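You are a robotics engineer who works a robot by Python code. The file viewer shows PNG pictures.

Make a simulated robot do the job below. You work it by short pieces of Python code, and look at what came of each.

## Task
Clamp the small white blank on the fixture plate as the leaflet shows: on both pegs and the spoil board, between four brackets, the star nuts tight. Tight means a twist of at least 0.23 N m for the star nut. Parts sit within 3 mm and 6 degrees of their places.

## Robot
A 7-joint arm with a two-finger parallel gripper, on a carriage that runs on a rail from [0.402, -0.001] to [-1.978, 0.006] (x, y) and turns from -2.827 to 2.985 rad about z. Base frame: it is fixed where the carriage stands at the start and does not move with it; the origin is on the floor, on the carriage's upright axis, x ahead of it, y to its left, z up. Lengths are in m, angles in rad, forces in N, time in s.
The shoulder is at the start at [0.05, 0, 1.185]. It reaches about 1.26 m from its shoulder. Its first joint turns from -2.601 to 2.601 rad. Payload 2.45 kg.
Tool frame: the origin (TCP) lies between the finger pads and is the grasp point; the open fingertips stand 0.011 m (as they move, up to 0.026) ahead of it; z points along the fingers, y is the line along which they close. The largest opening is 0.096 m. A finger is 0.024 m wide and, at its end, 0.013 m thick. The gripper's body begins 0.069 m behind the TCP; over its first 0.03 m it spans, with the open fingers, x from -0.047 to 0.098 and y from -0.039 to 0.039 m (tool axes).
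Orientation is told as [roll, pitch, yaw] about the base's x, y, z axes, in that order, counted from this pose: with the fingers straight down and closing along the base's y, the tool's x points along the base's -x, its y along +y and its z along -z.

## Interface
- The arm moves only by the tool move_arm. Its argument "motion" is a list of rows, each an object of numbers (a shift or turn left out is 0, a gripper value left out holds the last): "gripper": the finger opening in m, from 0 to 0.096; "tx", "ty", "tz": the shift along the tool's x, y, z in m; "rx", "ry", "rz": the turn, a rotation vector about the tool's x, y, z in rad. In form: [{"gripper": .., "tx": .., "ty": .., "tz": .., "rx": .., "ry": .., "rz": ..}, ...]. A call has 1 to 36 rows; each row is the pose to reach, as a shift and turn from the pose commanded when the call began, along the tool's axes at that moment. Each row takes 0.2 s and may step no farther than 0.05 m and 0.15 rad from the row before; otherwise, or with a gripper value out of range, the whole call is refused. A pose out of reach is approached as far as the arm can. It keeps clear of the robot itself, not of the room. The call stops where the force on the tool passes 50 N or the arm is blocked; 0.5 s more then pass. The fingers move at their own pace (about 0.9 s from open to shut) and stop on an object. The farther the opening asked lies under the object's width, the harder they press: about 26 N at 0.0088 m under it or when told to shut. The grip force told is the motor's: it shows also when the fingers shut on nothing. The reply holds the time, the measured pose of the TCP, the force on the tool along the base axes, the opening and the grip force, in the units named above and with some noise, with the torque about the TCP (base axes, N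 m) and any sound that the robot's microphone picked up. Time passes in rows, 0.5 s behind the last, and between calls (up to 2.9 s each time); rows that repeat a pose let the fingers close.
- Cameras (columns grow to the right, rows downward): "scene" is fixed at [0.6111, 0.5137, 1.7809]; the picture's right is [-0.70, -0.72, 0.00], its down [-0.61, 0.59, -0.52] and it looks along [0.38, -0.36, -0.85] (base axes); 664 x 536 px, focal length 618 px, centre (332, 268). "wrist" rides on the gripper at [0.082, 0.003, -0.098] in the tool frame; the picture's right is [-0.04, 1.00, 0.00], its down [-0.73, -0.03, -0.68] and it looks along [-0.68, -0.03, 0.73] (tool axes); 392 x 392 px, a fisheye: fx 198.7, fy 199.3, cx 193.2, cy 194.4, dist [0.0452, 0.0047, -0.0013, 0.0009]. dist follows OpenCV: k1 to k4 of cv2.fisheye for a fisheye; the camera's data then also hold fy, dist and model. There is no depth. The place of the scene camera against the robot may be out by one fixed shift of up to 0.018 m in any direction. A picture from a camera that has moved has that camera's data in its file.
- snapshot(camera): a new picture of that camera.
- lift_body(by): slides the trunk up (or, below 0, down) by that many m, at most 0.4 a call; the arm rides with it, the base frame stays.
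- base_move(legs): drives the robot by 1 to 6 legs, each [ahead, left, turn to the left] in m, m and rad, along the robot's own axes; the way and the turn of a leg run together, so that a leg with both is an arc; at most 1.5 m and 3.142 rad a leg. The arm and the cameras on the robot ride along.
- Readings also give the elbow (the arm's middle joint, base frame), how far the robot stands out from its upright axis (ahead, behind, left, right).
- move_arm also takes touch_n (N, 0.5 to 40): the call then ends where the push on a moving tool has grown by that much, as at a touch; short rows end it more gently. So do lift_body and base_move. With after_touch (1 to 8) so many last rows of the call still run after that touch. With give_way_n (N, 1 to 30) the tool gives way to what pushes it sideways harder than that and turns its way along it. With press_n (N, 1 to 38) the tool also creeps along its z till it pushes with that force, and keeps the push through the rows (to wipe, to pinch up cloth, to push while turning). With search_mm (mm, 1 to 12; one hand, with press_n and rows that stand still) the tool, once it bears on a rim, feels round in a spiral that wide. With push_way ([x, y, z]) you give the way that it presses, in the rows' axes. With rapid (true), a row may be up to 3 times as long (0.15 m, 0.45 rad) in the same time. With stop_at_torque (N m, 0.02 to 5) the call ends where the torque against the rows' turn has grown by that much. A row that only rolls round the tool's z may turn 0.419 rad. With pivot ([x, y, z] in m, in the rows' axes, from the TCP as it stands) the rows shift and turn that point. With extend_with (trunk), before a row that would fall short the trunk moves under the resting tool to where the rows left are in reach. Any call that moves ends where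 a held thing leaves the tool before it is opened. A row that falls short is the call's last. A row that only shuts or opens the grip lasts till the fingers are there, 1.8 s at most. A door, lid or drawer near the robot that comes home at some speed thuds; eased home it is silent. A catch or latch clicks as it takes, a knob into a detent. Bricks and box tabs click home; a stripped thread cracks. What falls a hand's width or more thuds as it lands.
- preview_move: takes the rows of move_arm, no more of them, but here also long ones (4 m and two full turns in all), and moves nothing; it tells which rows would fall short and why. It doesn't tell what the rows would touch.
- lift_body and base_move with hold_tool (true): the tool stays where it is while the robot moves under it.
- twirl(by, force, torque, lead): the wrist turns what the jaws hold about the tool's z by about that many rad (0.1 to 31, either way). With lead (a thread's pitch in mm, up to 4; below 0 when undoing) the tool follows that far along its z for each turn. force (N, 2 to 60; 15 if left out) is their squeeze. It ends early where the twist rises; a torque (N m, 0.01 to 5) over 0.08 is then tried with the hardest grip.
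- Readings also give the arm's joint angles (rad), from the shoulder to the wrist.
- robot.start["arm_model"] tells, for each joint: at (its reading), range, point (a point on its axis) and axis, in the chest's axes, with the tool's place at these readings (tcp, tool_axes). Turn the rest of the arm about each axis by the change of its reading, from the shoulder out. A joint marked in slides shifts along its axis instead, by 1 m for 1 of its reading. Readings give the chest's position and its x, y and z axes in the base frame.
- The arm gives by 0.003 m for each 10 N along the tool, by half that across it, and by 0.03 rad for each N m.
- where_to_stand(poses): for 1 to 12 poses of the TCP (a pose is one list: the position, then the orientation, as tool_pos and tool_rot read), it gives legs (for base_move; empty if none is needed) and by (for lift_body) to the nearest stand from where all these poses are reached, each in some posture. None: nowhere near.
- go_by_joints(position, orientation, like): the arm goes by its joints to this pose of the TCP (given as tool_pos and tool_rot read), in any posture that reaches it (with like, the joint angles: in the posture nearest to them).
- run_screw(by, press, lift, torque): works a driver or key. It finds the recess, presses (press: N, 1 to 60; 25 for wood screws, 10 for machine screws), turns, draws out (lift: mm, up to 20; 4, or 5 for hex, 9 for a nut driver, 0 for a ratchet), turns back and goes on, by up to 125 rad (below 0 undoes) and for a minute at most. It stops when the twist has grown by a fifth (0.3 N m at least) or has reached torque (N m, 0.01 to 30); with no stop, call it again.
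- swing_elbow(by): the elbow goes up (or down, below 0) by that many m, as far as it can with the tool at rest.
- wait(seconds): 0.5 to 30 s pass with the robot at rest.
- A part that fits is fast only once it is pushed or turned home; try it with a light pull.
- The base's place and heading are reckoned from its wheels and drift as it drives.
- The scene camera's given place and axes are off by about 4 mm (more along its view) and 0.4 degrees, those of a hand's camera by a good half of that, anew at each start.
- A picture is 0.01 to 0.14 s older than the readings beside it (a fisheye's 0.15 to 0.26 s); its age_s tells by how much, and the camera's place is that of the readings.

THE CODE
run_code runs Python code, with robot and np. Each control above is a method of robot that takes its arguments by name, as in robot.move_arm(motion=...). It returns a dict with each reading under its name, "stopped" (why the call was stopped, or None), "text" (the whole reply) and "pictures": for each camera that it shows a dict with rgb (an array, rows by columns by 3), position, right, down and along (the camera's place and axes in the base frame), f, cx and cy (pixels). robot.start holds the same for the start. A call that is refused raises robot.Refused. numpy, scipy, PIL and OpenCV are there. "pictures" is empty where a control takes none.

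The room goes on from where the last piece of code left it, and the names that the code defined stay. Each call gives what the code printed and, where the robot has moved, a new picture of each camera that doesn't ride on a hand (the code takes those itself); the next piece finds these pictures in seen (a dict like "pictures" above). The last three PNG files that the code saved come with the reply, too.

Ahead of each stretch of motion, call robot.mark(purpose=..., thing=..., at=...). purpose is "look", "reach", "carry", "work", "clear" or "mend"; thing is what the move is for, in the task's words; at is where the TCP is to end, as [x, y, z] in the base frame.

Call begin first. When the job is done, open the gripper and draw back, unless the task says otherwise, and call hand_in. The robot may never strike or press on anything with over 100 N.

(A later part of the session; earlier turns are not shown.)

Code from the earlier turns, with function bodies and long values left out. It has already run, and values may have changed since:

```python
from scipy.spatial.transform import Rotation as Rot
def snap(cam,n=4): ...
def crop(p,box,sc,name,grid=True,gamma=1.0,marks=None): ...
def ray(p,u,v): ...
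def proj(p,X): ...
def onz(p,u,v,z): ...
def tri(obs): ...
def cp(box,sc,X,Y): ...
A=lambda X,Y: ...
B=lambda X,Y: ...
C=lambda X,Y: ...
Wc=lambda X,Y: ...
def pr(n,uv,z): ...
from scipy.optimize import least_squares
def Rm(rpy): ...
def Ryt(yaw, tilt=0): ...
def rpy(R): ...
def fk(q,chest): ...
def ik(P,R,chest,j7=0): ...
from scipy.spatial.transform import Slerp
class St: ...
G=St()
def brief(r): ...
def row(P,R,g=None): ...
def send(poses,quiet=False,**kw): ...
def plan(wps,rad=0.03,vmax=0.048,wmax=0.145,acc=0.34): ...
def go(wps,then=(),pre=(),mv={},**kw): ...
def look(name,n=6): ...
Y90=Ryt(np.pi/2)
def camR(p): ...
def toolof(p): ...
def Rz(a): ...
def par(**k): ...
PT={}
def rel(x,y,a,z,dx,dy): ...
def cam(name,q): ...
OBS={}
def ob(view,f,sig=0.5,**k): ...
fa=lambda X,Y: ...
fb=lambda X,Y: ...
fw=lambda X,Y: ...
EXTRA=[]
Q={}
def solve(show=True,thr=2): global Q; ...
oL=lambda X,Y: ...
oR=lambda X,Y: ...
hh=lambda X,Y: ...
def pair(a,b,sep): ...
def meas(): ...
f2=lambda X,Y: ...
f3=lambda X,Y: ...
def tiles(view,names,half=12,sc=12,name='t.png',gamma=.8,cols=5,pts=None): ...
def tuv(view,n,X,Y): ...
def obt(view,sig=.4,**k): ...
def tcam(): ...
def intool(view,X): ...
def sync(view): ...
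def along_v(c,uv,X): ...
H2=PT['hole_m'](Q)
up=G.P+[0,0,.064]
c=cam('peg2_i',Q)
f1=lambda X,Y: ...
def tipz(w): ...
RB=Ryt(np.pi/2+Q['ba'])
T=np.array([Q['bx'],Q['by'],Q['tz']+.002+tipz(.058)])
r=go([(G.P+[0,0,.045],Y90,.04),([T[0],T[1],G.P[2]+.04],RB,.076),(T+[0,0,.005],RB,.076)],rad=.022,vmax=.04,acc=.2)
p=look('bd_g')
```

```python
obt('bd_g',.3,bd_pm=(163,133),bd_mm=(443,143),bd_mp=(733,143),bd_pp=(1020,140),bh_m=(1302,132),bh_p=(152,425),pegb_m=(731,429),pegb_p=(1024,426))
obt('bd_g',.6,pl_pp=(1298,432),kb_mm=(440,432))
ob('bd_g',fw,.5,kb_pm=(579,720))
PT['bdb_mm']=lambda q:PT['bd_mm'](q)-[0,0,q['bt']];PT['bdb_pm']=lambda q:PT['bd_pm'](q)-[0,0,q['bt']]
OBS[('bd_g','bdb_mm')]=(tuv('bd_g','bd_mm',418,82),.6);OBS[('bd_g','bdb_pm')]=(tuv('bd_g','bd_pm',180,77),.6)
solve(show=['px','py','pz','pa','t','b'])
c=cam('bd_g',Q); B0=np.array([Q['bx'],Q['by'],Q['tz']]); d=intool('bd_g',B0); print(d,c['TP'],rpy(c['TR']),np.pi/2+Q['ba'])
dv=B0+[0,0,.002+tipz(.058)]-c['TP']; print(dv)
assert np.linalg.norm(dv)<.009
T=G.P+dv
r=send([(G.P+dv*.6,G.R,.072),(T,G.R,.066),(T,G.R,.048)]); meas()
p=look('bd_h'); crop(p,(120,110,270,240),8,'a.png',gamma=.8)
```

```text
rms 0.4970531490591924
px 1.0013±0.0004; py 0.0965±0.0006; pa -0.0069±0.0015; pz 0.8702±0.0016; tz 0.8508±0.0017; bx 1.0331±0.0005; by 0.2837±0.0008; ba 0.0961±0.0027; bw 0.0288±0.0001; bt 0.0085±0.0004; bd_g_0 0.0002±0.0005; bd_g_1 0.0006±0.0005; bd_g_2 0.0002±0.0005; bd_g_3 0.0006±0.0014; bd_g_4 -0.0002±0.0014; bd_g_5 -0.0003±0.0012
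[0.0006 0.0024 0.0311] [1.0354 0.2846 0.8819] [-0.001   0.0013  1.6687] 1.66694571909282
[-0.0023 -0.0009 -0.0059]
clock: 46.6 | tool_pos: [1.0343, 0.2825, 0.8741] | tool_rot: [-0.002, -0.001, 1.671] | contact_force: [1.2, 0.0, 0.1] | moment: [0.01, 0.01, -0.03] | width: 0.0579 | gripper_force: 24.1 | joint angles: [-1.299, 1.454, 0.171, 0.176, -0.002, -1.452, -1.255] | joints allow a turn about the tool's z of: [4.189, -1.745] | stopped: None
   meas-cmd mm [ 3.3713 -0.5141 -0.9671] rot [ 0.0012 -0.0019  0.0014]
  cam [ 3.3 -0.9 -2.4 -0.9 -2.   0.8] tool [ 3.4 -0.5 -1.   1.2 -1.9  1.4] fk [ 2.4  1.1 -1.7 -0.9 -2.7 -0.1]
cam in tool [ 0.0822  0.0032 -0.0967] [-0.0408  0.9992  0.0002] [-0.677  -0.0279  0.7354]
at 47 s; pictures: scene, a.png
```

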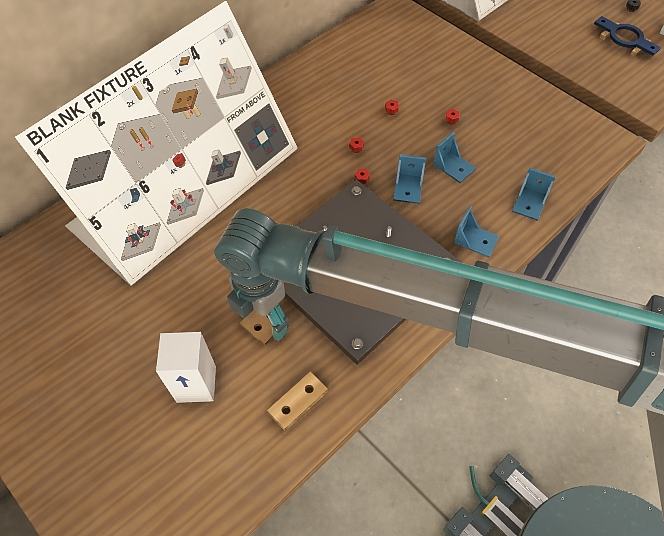

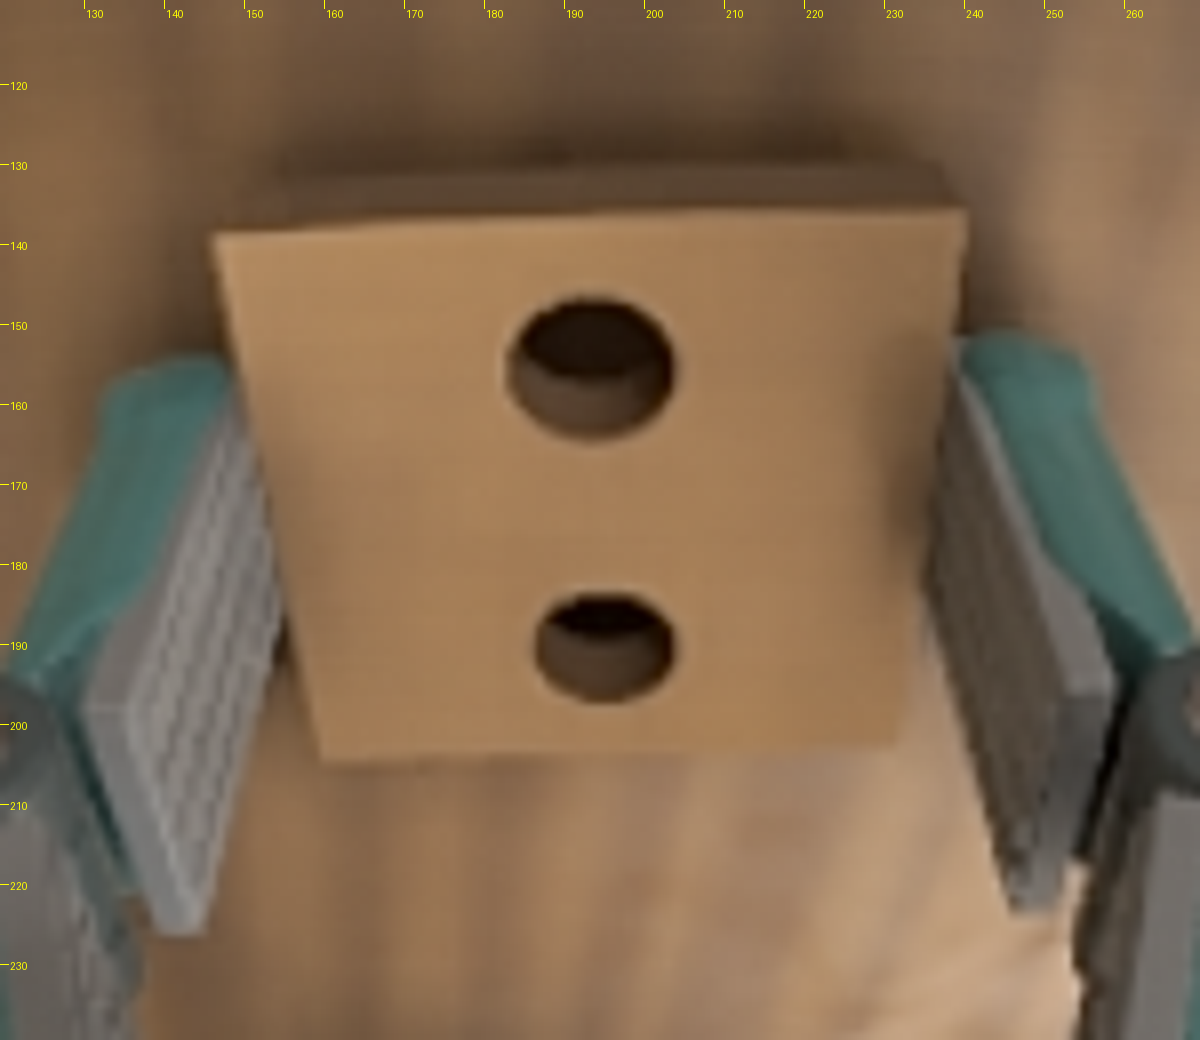

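```python
def fitheld(pts,uvs,x0,sig_rot=(.02,.02,.02)):
    tc=tcam(); pts=np.array(pts,float); uvs=np.array(uvs)
    def res(x): return np.r_[((proj(tc,Rot.from_rotvec(x[3:]).apply(pts)+x[:3])-uvs)/.3).ravel(),x[3:]/np.array(sig_rot)]
    s=least_squares(res,np.r_[x0,0,0,0]); print('held',s.x,'res px',(s.fun[:-3]*.3).round(1)); return s.x[:3],Rot.from_rotvec(s.x[3:]).as_matrix()
f1=lambda X,Y:cp((120,110),8,X,Y); b=Q['bw'];h_=Q['hs']
bo,bR=fitheld([[b,-b,0],[b,b,0],[-b,b,0],[-b,-b,0],[h_,0,0],[-h_,0,0]],[f1(*q) for q in[(211,233),(969,211),(897,745),(322,762),(592,367),(605,648)]],[0,0,.015])
RP=Ryt(np.pi/2+Q['pa']); C0=np.array([Q['px'],Q['py'],Q['pz']])
T=C0+[0,0,.0263+.004+Q['bt']]-RP@bo
robot.mark(purpose='carry',thing='spoil board',at=(T-[0,0,.030]).tolist())
zc=T[2]+.015
r=go([([G.P[0],G.P[1],zc],G.R),([T[0],T[1],zc],RP),(T,RP)],rad=.025,vmax=.035,acc=.25); meas()
p=look('bd_p'); crop(p,(120,90,270,220),8,'a.png',gamma=.8)
tiles('bd_p',['st_far','st_near','st_right','st_left','pl_pp','pl_mp','sb_far','sb_near'],cols=4)
```

```text
held [-0.0009 -0.      0.0136  0.0054  0.002   0.0049] res px [ 0.1  0.  -0.3 -0.2  0.4  0.  -0.4 -0.3  0.2  0.3 -0.   0. ]
clock: 49.4 | tool_pos: [1.005, 0.0952, 0.9207] | tool_rot: [-0.005, 0.004, 1.565] | contact_force: [0.4, 1.2, -0.7] | moment: [0.0, -0.01, 0.04] | width: 0.0579 | gripper_force: 23.7 | joint angles: [-1.075, 1.506, 0.126, 0.133, -0.003, -1.501, -1.375] | joints allow a turn about the tool's z of: [4.363, -1.571] | stopped: None
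   meas-cmd mm [ 3.7042 -0.3528 -1.8686] rot [-0.004  -0.005   0.0011]
  cam [ 3.  -1.1 -0.9 -1.9 -6.1  2.1] tool [ 3.7 -0.4 -1.9 -4.  -5.   1.1] fk [ 3.5  1.4 -1.7 -2.  -5.6  1.6]
cam in tool [ 0.0829  0.0037 -0.0988] [-0.0392  0.9992  0.0013] [-0.6801 -0.0277  0.7325]
at 49 s; pictures: scene, a.png, t.png
```

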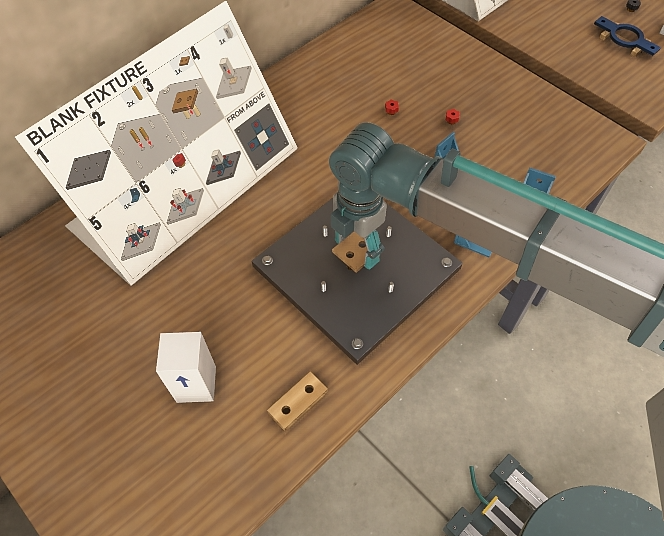

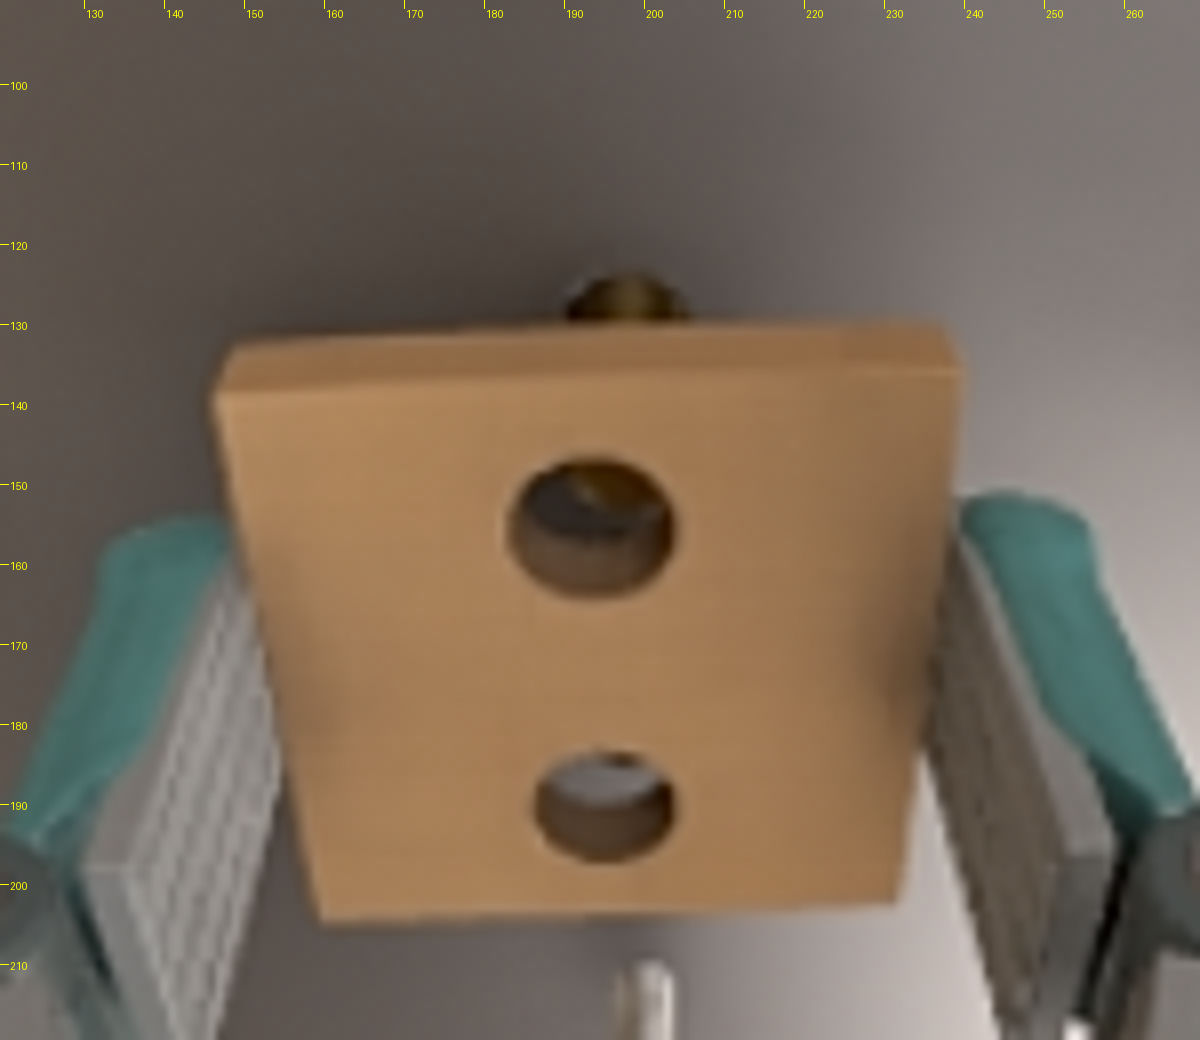

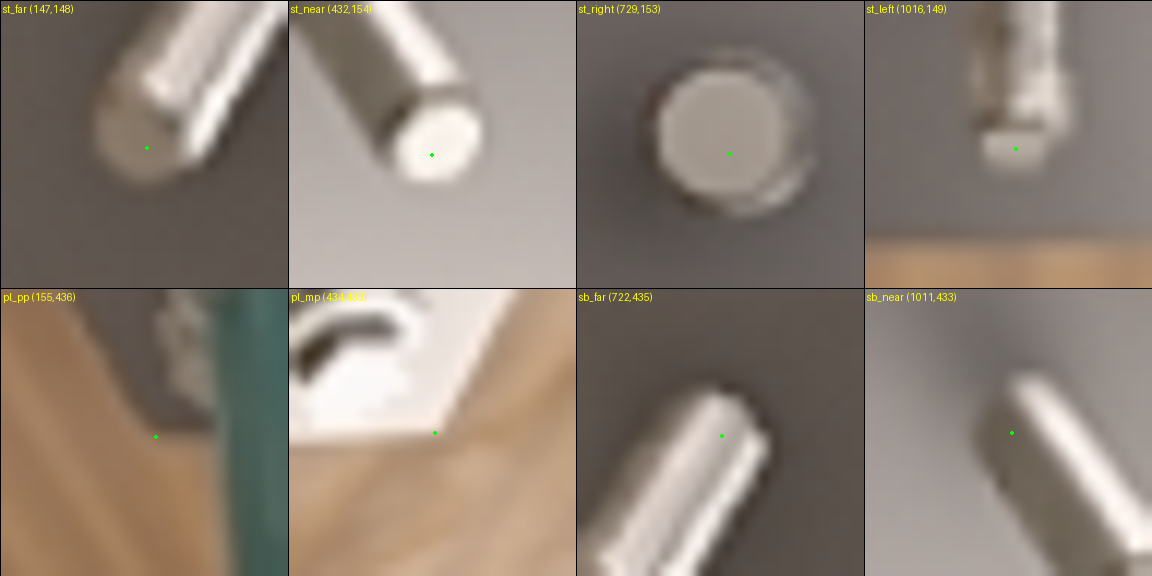

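```python
def pnp(view,quiet=False):
    # tool pose of one view from the fixed model
    obs=[(PT[n](Q),uv,s) for (v,n),(uv,s) in OBS.items() if v==view]
    X=np.array([o[0] for o in obs]);U=np.array([o[1] for o in obs]);S_=np.array([o[2] for o in obs])[:,None]
    def res(x):
        q=dict(Q); q.update({view+'_%d'%i:x[i] for i in range(6)})
        return np.r_[((proj(cam(view,q),X)-U)/S_).ravel(),x[:3]/.001,x[3:]/.0015]
    s=least_squares(res,np.zeros(6),loss='soft_l1',f_scale=2,x_scale=.001); Q.update({view+'_%d'%i:s.x[i] for i in range(6)})
    c=cam(view,Q)
    if not quiet: print('pnp',(s.x*1e3).round(1),'res',s.fun[:-6].round(1),'TP',c['TP'],rpy(c['TR']))
    return c
obt('bd_p',.3,st_far=(138,140),st_near=(437,143),st_right=(721,133),st_left=(1014,150),pl_pp=(156,433),pl_mp=(440,433))
c=pnp('bd_p'); print(intool('bd_p',C0+[0,0,.0263]),bo)
dv=C0+[0,0,.0263+.0015+Q['bt']]-(c['TP']+c['TR']@bo); print(dv)
r=send([(G.P+dv,G.R)]); meas()
p=look('bd_q'); crop(p,(120,90,270,220),8,'a.png',gamma=.8)
tiles('bd_q',['st_far','st_near','st_right','st_left','pl_pp','pl_mp'],cols=3)
```

```text
pnp [-0.2  1.  -0.4 -0.2 -0.8 -1.1] res [ 0.1  0.2 -0.1  0.6  0.3  0.1  0.3 -1.  -1.1  0.5 -0.2 -0.5] TP [1.0041 0.0955 0.9213] [-0.0069  0.0021  1.5648]
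[-0.001   0.0029  0.0247] [-0.0009 -0.      0.0136]
[-0.0029  0.0001 -0.0012]
clock: 50.1 | tool_pos: [1.0012, 0.0955, 0.9206] | tool_rot: [-0.005, 0.004, 1.565] | contact_force: [-0.1, 0.1, 0.6] | moment: [0.03, 0.0, 0.01] | width: 0.0579 | gripper_force: 24.0 | joint angles: [-1.077, 1.503, 0.124, 0.131, -0.003, -1.499, -1.374] | joints allow a turn about the tool's z of: [4.363, -1.571] | stopped: None
   meas-cmd mm [ 2.7739 -0.1239 -0.787 ] rot [-0.004  -0.005   0.0011]
  cam [ 2.1 -0.6 -1.6 -3.3 -4.6  1. ] tool [ 2.8 -0.1 -0.8 -4.  -5.   1.1] fk [ 1.9  1.9 -2.4 -2.1 -4.6  2.6]
cam in tool [ 0.0825  0.0036 -0.0971] [-0.0403  0.9992 -0.0001] [-0.679  -0.0273  0.7335]
at 50 s; pictures: scene, a.png, t.png
```

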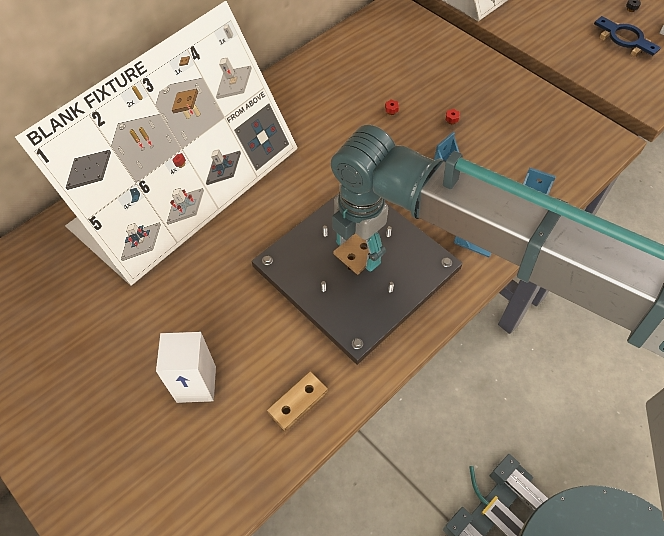

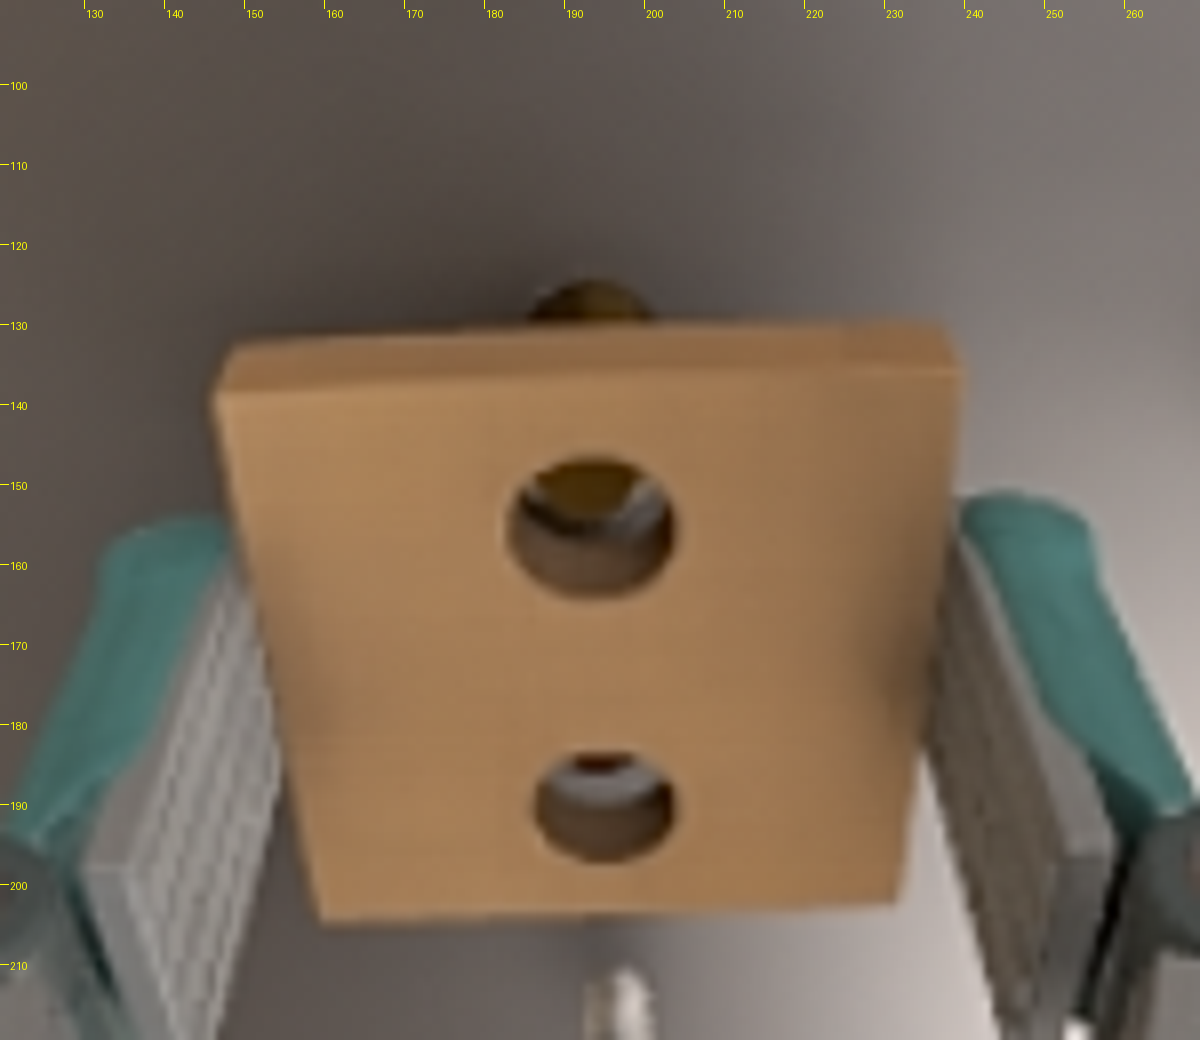

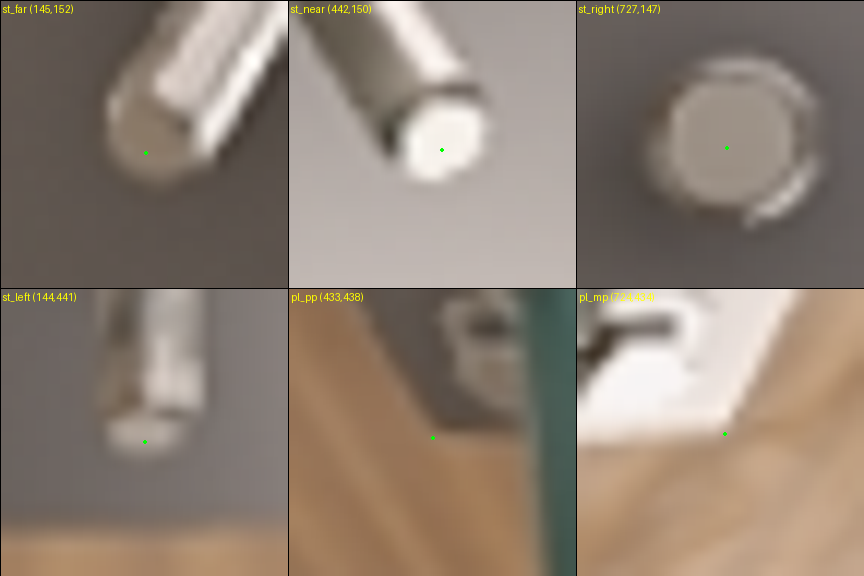

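```python
obt('bd_q',.3,st_far=(150,142),st_near=(442,139),st_right=(731,141),st_left=(145,434),pl_pp=(437,432),pl_mp=(725,433))
c=pnp('bd_q'); print(intool('bd_q',C0+[0,0,.0263]),bo)
dv=C0+[0,0,Q['bt']]-(c['TP']+c['TR']@bo); print(dv)
def down(dv,n,extra=.003,**kw):
    dv=np.array(dv,float); P0=G.P.copy(); dz=dv[2]-extra
    return send([(P0+[dv[0],dv[1],dz*(i+1)/n],G.R) for i in range(n)],**kw)
r=down(dv,8,touch_n=4); meas()
p=look('bd_i'); crop(p,(120,90,270,220),8,'a.png',gamma=.8)
tiles('bd_i',['st_far','st_near','st_right','st_left','pl_pp','pl_mp'],cols=3)
```

```text
pnp [ 0.1  0.3  0.6 -0.5 -0.5  0.1] res [-0.1  0.2  0.   0.6 -0.1 -0.   0.3 -0.  -0.6 -0.   0.1 -1.1] TP [1.0007 0.0954 0.9204] [-0.0052  0.0038  1.565 ]
[-0.0012 -0.0005  0.0238] [-0.0009 -0.      0.0136]
[ 0.0006  0.0002 -0.0281]
clock: 52.4 | tool_pos: [1.0012, 0.0962, 0.8951] | tool_rot: [-0.006, 0.001, 1.564] | contact_force: [-0.7, -0.2, 0.3] | moment: [0.03, 0.05, -0.02] | width: 0.0579 | gripper_force: 24.5 | joint angles: [-1.075, 1.468, 0.126, 0.131, -0.002, -1.463, -1.374] | joints allow a turn about the tool's z of: [4.363, -1.571] | stopped in row 8: the force on the tool changed by as much as was asked; the commanded pose now lies on the row's line, as far along as the tool got | stopped: stopped in row 8: the force on the tool changed by as much as was asked; the commanded pose now lies on the row's line, as far along as the tool got
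   meas-cmd mm [0. 0. 0.] rot [0. 0. 0.]
  cam [-0.4 -0.3 -1.5 -0.8  1.9  0.9] tool [0. 0. 0. 0. 0. 0.] fk [-0.8  0.1 -1.4  0.1  0.6  0.4]
cam in tool [ 0.0822  0.0032 -0.0965] [-0.0393  0.9992 -0.0016] [-0.678  -0.0255  0.7346]
at 52 s; pictures: scene, a.png, t.png
```

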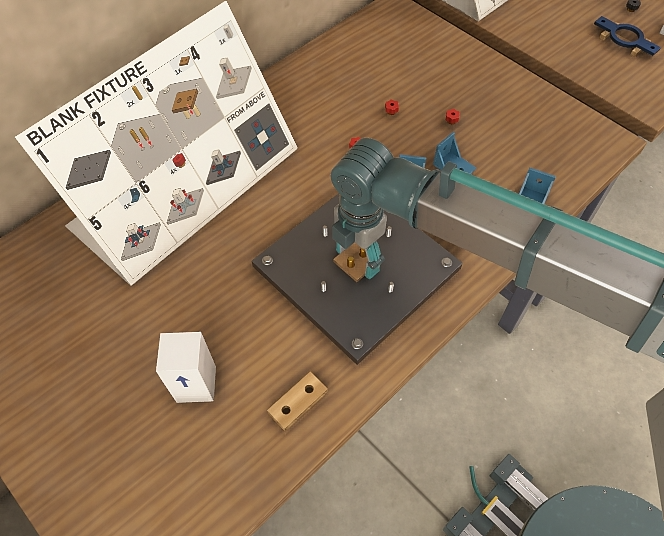

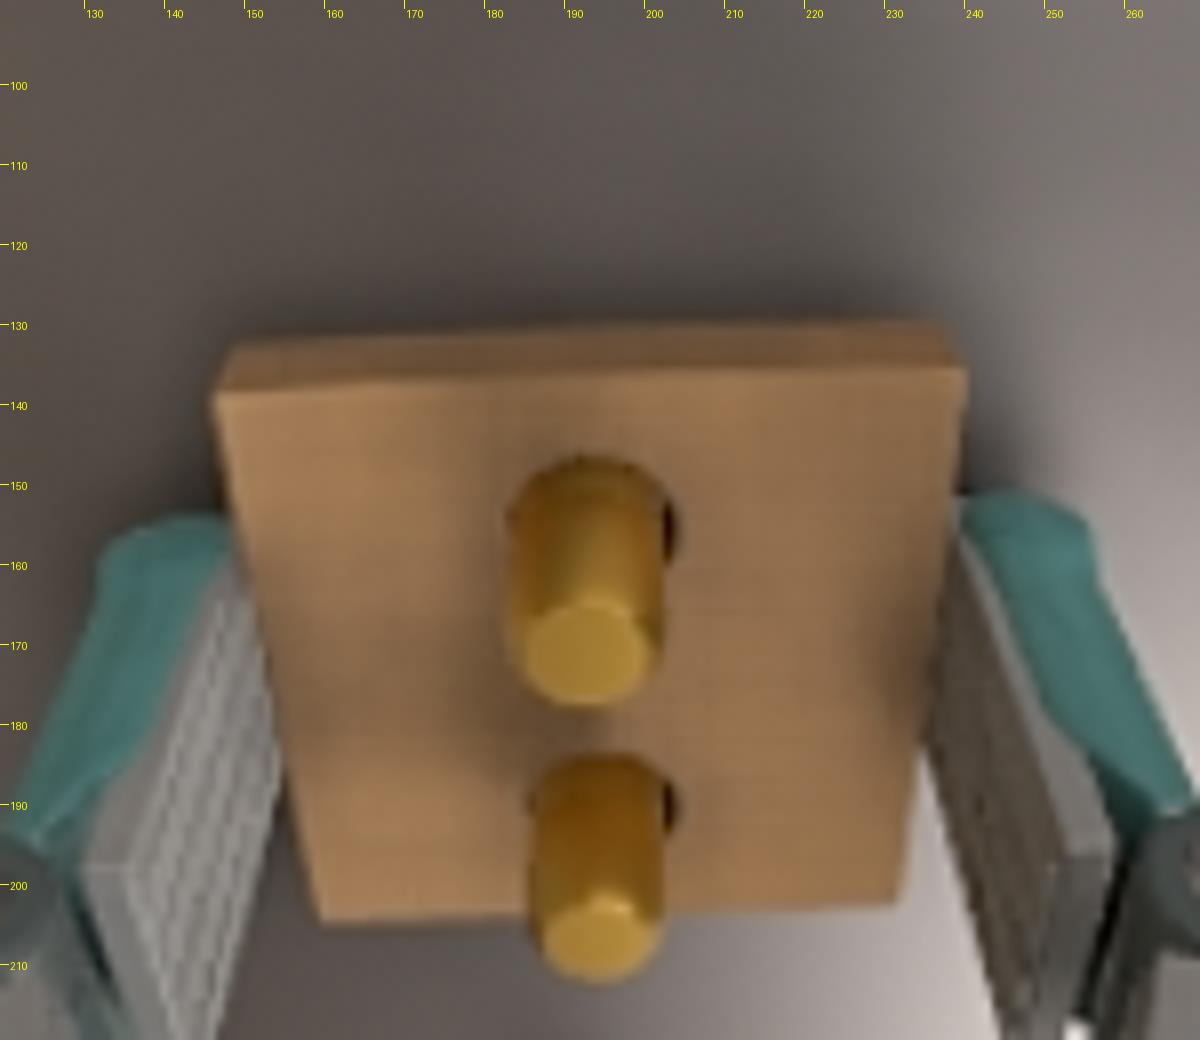

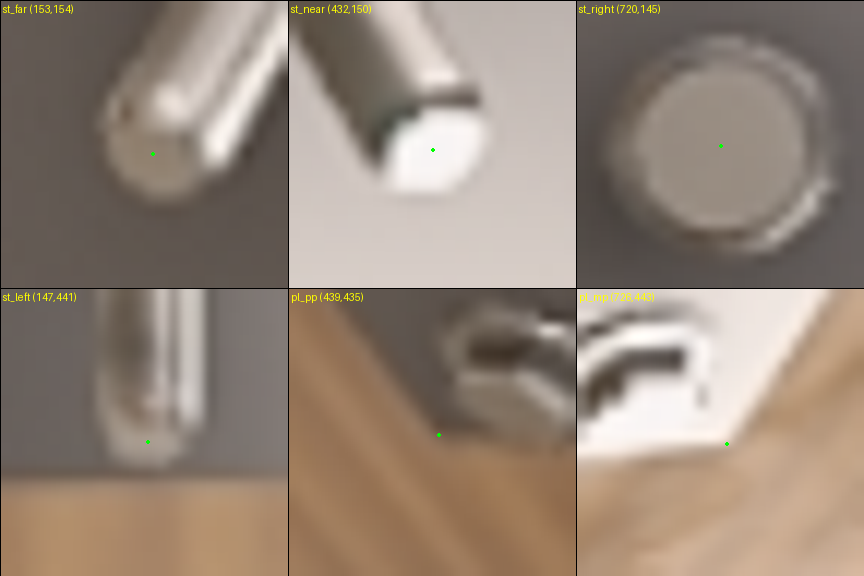

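```python
obt('bd_i',.3,st_far=(153,161),st_near=(434,152),st_right=(720,147),st_left=(143,447),pl_pp=(440,435),pl_mp=(733,443))
c=pnp('bd_i'); G.P=c['TP'].copy(); G.R=Slerp([0,1],Rot.from_matrix([RP,c['TR']]))(.3).as_matrix()
RK=Ryt(np.pi/2+Q['ka']); T=np.array([Q['kx'],Q['ky'],Q['tz']+Q['kh']-.015])
robot.mark(purpose='clear',thing='spoil board',at=(G.P+[0,0,.05]).tolist())
send([(G.P,G.R,.072)],quiet=True)
robot.mark(purpose='reach',thing='white blank',at=T.tolist())
r=go([(G.P+[0,0,.055],RP,.072),([1.02,.33,1.025],Ryt(1.0),.084),([T[0],T[1],1.025],RK,.084),(T+[0,0,.004],RK,.084)],rad=.03,vmax=.042,acc=.2); meas()
p=look('k_g'); crop(p,(0,0,392,392),3,'w.png')
tiles('k_g',['kt_pm','kt_mm','kt_mp','kt_pp','kb_pm','kb_mm','pegb_m','pegb_p'],cols=4,gamma=1.3)
```

```text
pnp [-0.  -0.  -0.3  0.4  0.1 -0.7] res [-0.2 -0.7  0.2  0.3 -0.2  0.   1.5 -0.7 -0.1  0.7 -1.4  0.6] TP [1.0008 0.0959 0.8933] [-0.004   0.0014  1.5642]
clock: 56.3 | tool_pos: [1.0312, 0.4311, 0.9721] | tool_rot: [0.005, 0.001, 0.839] | contact_force: [-0.1, 0.8, -0.2] | moment: [0.02, -0.02, -0.03] | width: 0.0836 | gripper_force: 0.1 | joint angles: [-1.456, 1.574, 0.202, 0.208, 0.003, -1.576, -0.269] | joints allow a turn about the tool's z of: [3.142, -2.618] | stopped: None
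   meas-cmd mm [ 2.717  -0.3433  2.7632] rot [0.0026 0.0044 0.0012]
  cam [ 1.7 -0.5  3.8  2.1  3.5  0.4] tool [ 2.7 -0.3  2.8  2.6  4.4  1.2] fk [1.7 1.  0.8 1.6 3.2 2.5]
cam in tool [ 0.0828  0.0039 -0.099 ] [-0.041   0.9992  0.0013] [-0.6788 -0.0289  0.7339]
at 56 s; pictures: scene, w.png, t.png
```

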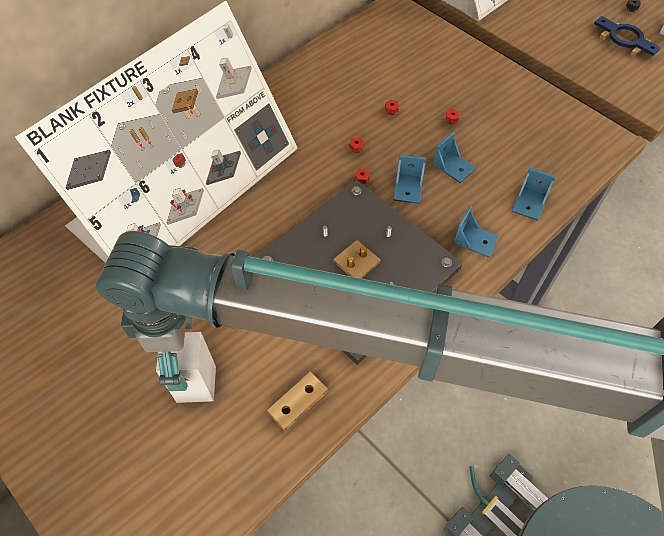

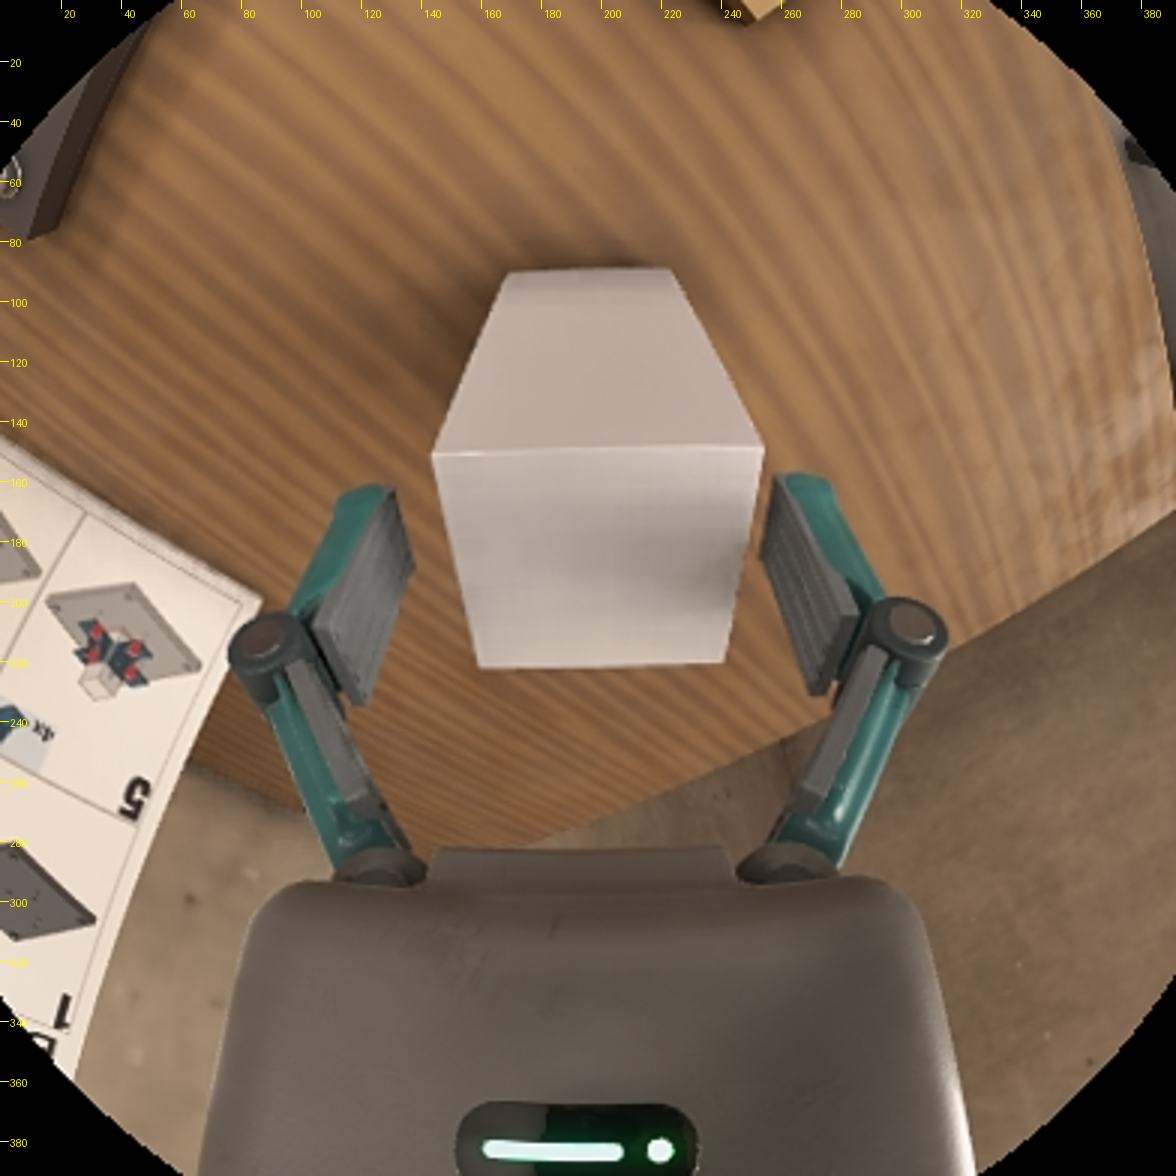

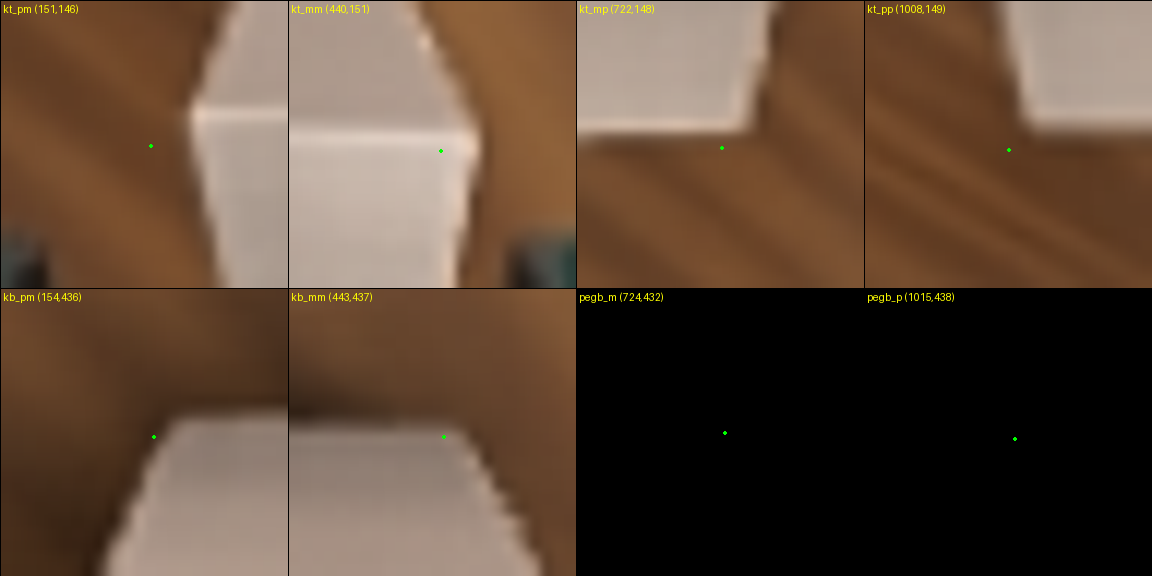

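```python
obt('k_g',.3,kt_pm=(189,116),kt_mm=(481,140),kt_mp=(749,131),kt_pp=(1026,132),kb_pm=(174,417),kb_mm=(459,427))
ob('k_g',fw,.8,pl_pp=(27,240))
EXTRA.append(lambda q:(2*q['bw']-.058)/.0003)
solve(show=['px','py','pz','pa','t','b','k','m','s'])
c=cam('k_g',Q); T=np.array([Q['kx'],Q['ky'],Q['tz']+Q['kh']-.015]); dv=T-c['TP']; print(dv,rpy(c['TR']),np.pi/2+Q['ka'])
assert np.linalg.norm(dv)<.011
T=G.P+dv
r=send([(G.P+dv*.6,G.R,.078),(T,G.R,.07),(T,G.R,.046)]); meas()
p=look('k_h'); tiles('k_h',['kt_pm','kt_mm','kt_mp','kt_pp','kb_pm','kb_mm'],cols=3,gamma=1.3)
```

```text
rms 0.5197866315142389
sx 0.0125±0.0023; sy 0.0078±0.0020; sz 0.0011±0.0023; sa 0.0062±0.0018; sb 0.0004±0.0023; sc -0.0050±0.0016; mx -0.0006±0.0005; my -0.0001±0.0002; mz 0.0031±0.0015; ma 0.0041±0.0014; mb -0.0024±0.0020; mc -0.0015±0.0016; px 1.0013±0.0003; py 0.0967±0.0006; pa -0.0060±0.0014; pz 0.8697±0.0015; sr 0.0795±0.0002; sh 0.0246±0.0002; tz 0.8502±0.0016; bx 1.0329±0.0004; by 0.2841±0.0007; ba 0.0969±0.0026; bw 0.0289±0.0001; bt 0.0085±0.0004; kx 1.0282±0.0005; ky 0.4320±0.0008; ka -0.7381±0.0028; kw 0.0290±0.0001; kh 0.1299±0.0005; bd_g_0 0.0001±0.0004; bd_g_1 0.0006±0.0004; bd_g_2 0.0002±0.0004; bd_g_3 0.0006±0.0014; bd_g_4 -0.0002±0.0014; bd_g_5 -0.0002±0.0012; k_g_0 0.0014±0.0006; k_g_1 -0.0000±0.0006; k_g_2 0.0005±0.0006; k_g_3 0.0008±0.0013; k_g_4 -0.0004±0.0013; k_g_5 0.0009±0.0015; bd_p_0 -0.0003±0.0003; bd_p_1 0.0008±0.0004; bd_p_2 -0.0005±0.0004; bd_p_3 -0.0003±0.0014; bd_p_4 -0.0007±0.0013; bd_p_5 -0.0010±0.0010; bd_q_0 0.0001±0.0003; bd_q_1 0.0002±0.0004; bd_q_2 0.0006±0.0004; bd_q_3 -0.0006±0.0014; bd_q_4 -0.0005±0.0013; bd_q_5 0.0003±0.0010; bd_i_0 -0.0000±0.0003; bd_i_1 -0.0002±0.0004; bd_i_2 -0.0003±0.0004; bd_i_3 0.0003±0.0013; bd_i_4 0.0001±0.0012; bd_i_5 -0.0005±0.0010
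[-0.0033  0.001  -0.0085] [ 0.0042 -0.0001  0.839 ] 0.8326503134571138
clock: 57.8 | tool_pos: [1.0274, 0.4332, 0.9627] | tool_rot: [0.003, 0.001, 0.839] | contact_force: [1.6, -1.7, -0.2] | moment: [0.08, 0.0, -0.03] | width: 0.0583 | gripper_force: 26.0 | joint angles: [-1.459, 1.564, 0.201, 0.206, 0.003, -1.564, -0.265] | joints allow a turn about the tool's z of: [3.142, -2.618] | stopped: None
   meas-cmd mm [2.2255 0.7341 1.8363] rot [0.0013 0.0029 0.0012]
  cam [ 1.5 -1.7  1.9  2.3  1.4  2.3] tool [2.2 0.7 1.8 1.3 2.9 1.2] fk [1.4 0.7 0.6 2.7 1.6 1.4]
cam in tool [ 0.0844  0.0018 -0.0979] [-0.0391  0.9993  0.0007] [-0.6799 -0.027   0.7328]
at 58 s; pictures: scene, t.png
```

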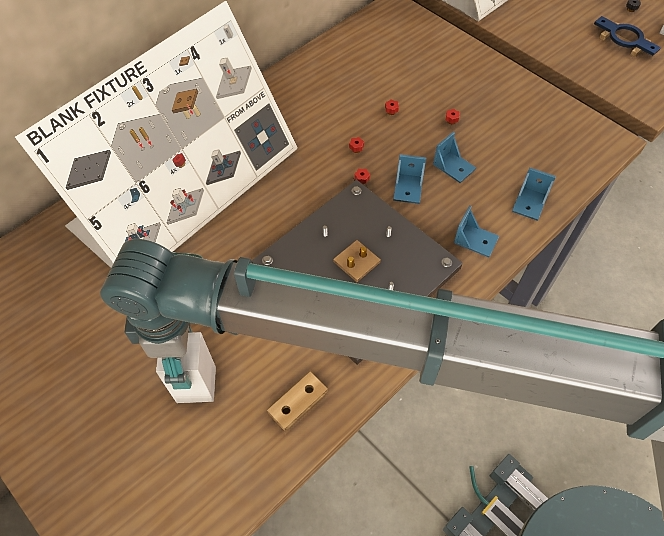

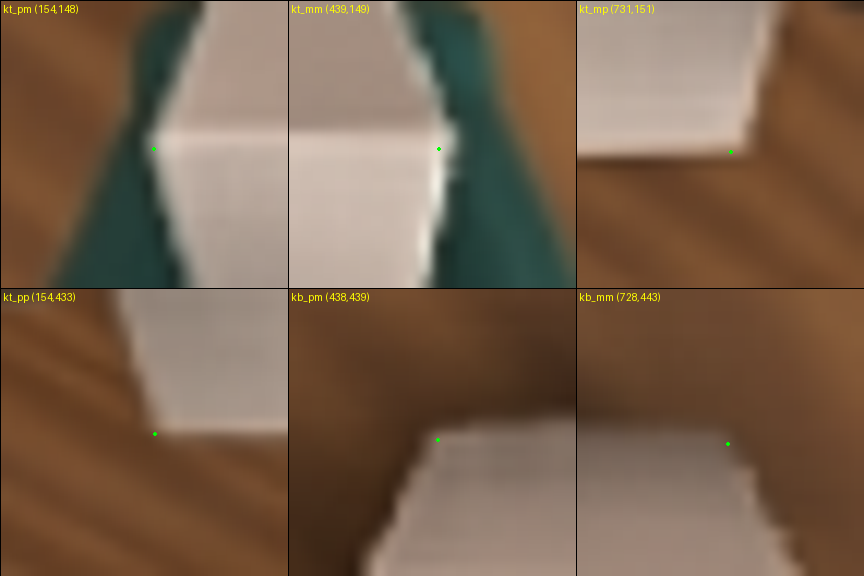

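```python
b=Q['kw'];kh=Q['kh']
KP=dict(kt_pm=[b,-b,-kh],kt_mm=[b,b,-kh],kt_mp=[-b,b,-kh],kt_pp=[-b,-b,-kh],kb_pm=[b,-b,0],kb_mm=[b,b,0])
uv=dict(kt_pm=(150,135),kt_mm=(454,135),kt_mp=(746,152),kt_pp=(161,434),kb_pm=(431,429),kb_mm=(729,431))
ko,kR=fitheld([KP[k] for k in uv],[tuv('k_h',k,*uv[k]) for k in uv],[0,0,.11])
RP=Ryt(np.pi/2+Q['pa']); C0=np.array([Q['px'],Q['py'],Q['pz']])
T=C0+[0,0,.0263+.005]-RP@ko
robot.mark(purpose='carry',thing='white blank',at=(C0+[0,0,.0085]-RP@ko).tolist())
zc=T[2]+.016
r=go([([G.P[0],G.P[1],zc],G.R),([T[0],T[1],zc],RP),(T,RP)],rad=.03,vmax=.035,acc=.2); meas()
p=look('k_p'); crop(p,(0,0,392,392),3,'w.png')
c=cam('k_p',Q)
tiles('k_p',['st_far','st_near','st_right','pl_pp','pl_mp','sb_far','sb_near'],cols=4)
tiles('k_p',list(KP),pts=[c['TP']+c['TR']@(ko+kR@KP[k]) for k in KP],cols=3,name='a.png',gamma=1.2)
```

```text
held [-0.0005 -0.0006  0.1117  0.0059  0.0008  0.0045] res px [ 0.   0.3  0.2 -0.2 -0.1 -0.3 -0.3  0.1  0.3  0.1 -0.  -0. ]
clock: 61.4 | tool_pos: [1.0016, 0.0968, 1.0124] | tool_rot: [0.0, -0.003, 1.565] | contact_force: [-0.2, -0.9, -3.3] | moment: [0.06, -0.03, -0.03] | width: 0.0583 | gripper_force: 25.6 | joint angles: [-1.075, 1.634, 0.126, 0.129, 0.003, -1.63, -1.372] | joints allow a turn about the tool's z of: [4.363, -1.571] | stopped: None
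   meas-cmd mm [ 0.9318  0.6404 -0.2946] rot [ 0.003  -0.      0.0002]
  cam [ 0.   1.3  0.4  3.5  0.1 -2.5] tool [ 0.9  0.6 -0.3  3.  -0.   0.2] fk [ 0.   1.3 -0.3  3.7 -3.3 -2.4]
cam in tool [ 0.0813  0.0041 -0.0986] [-0.0429  0.9992  0.0002] [-0.6788 -0.0293  0.7337]
at 61 s; pictures: scene, w.png, t.png, a.png
```

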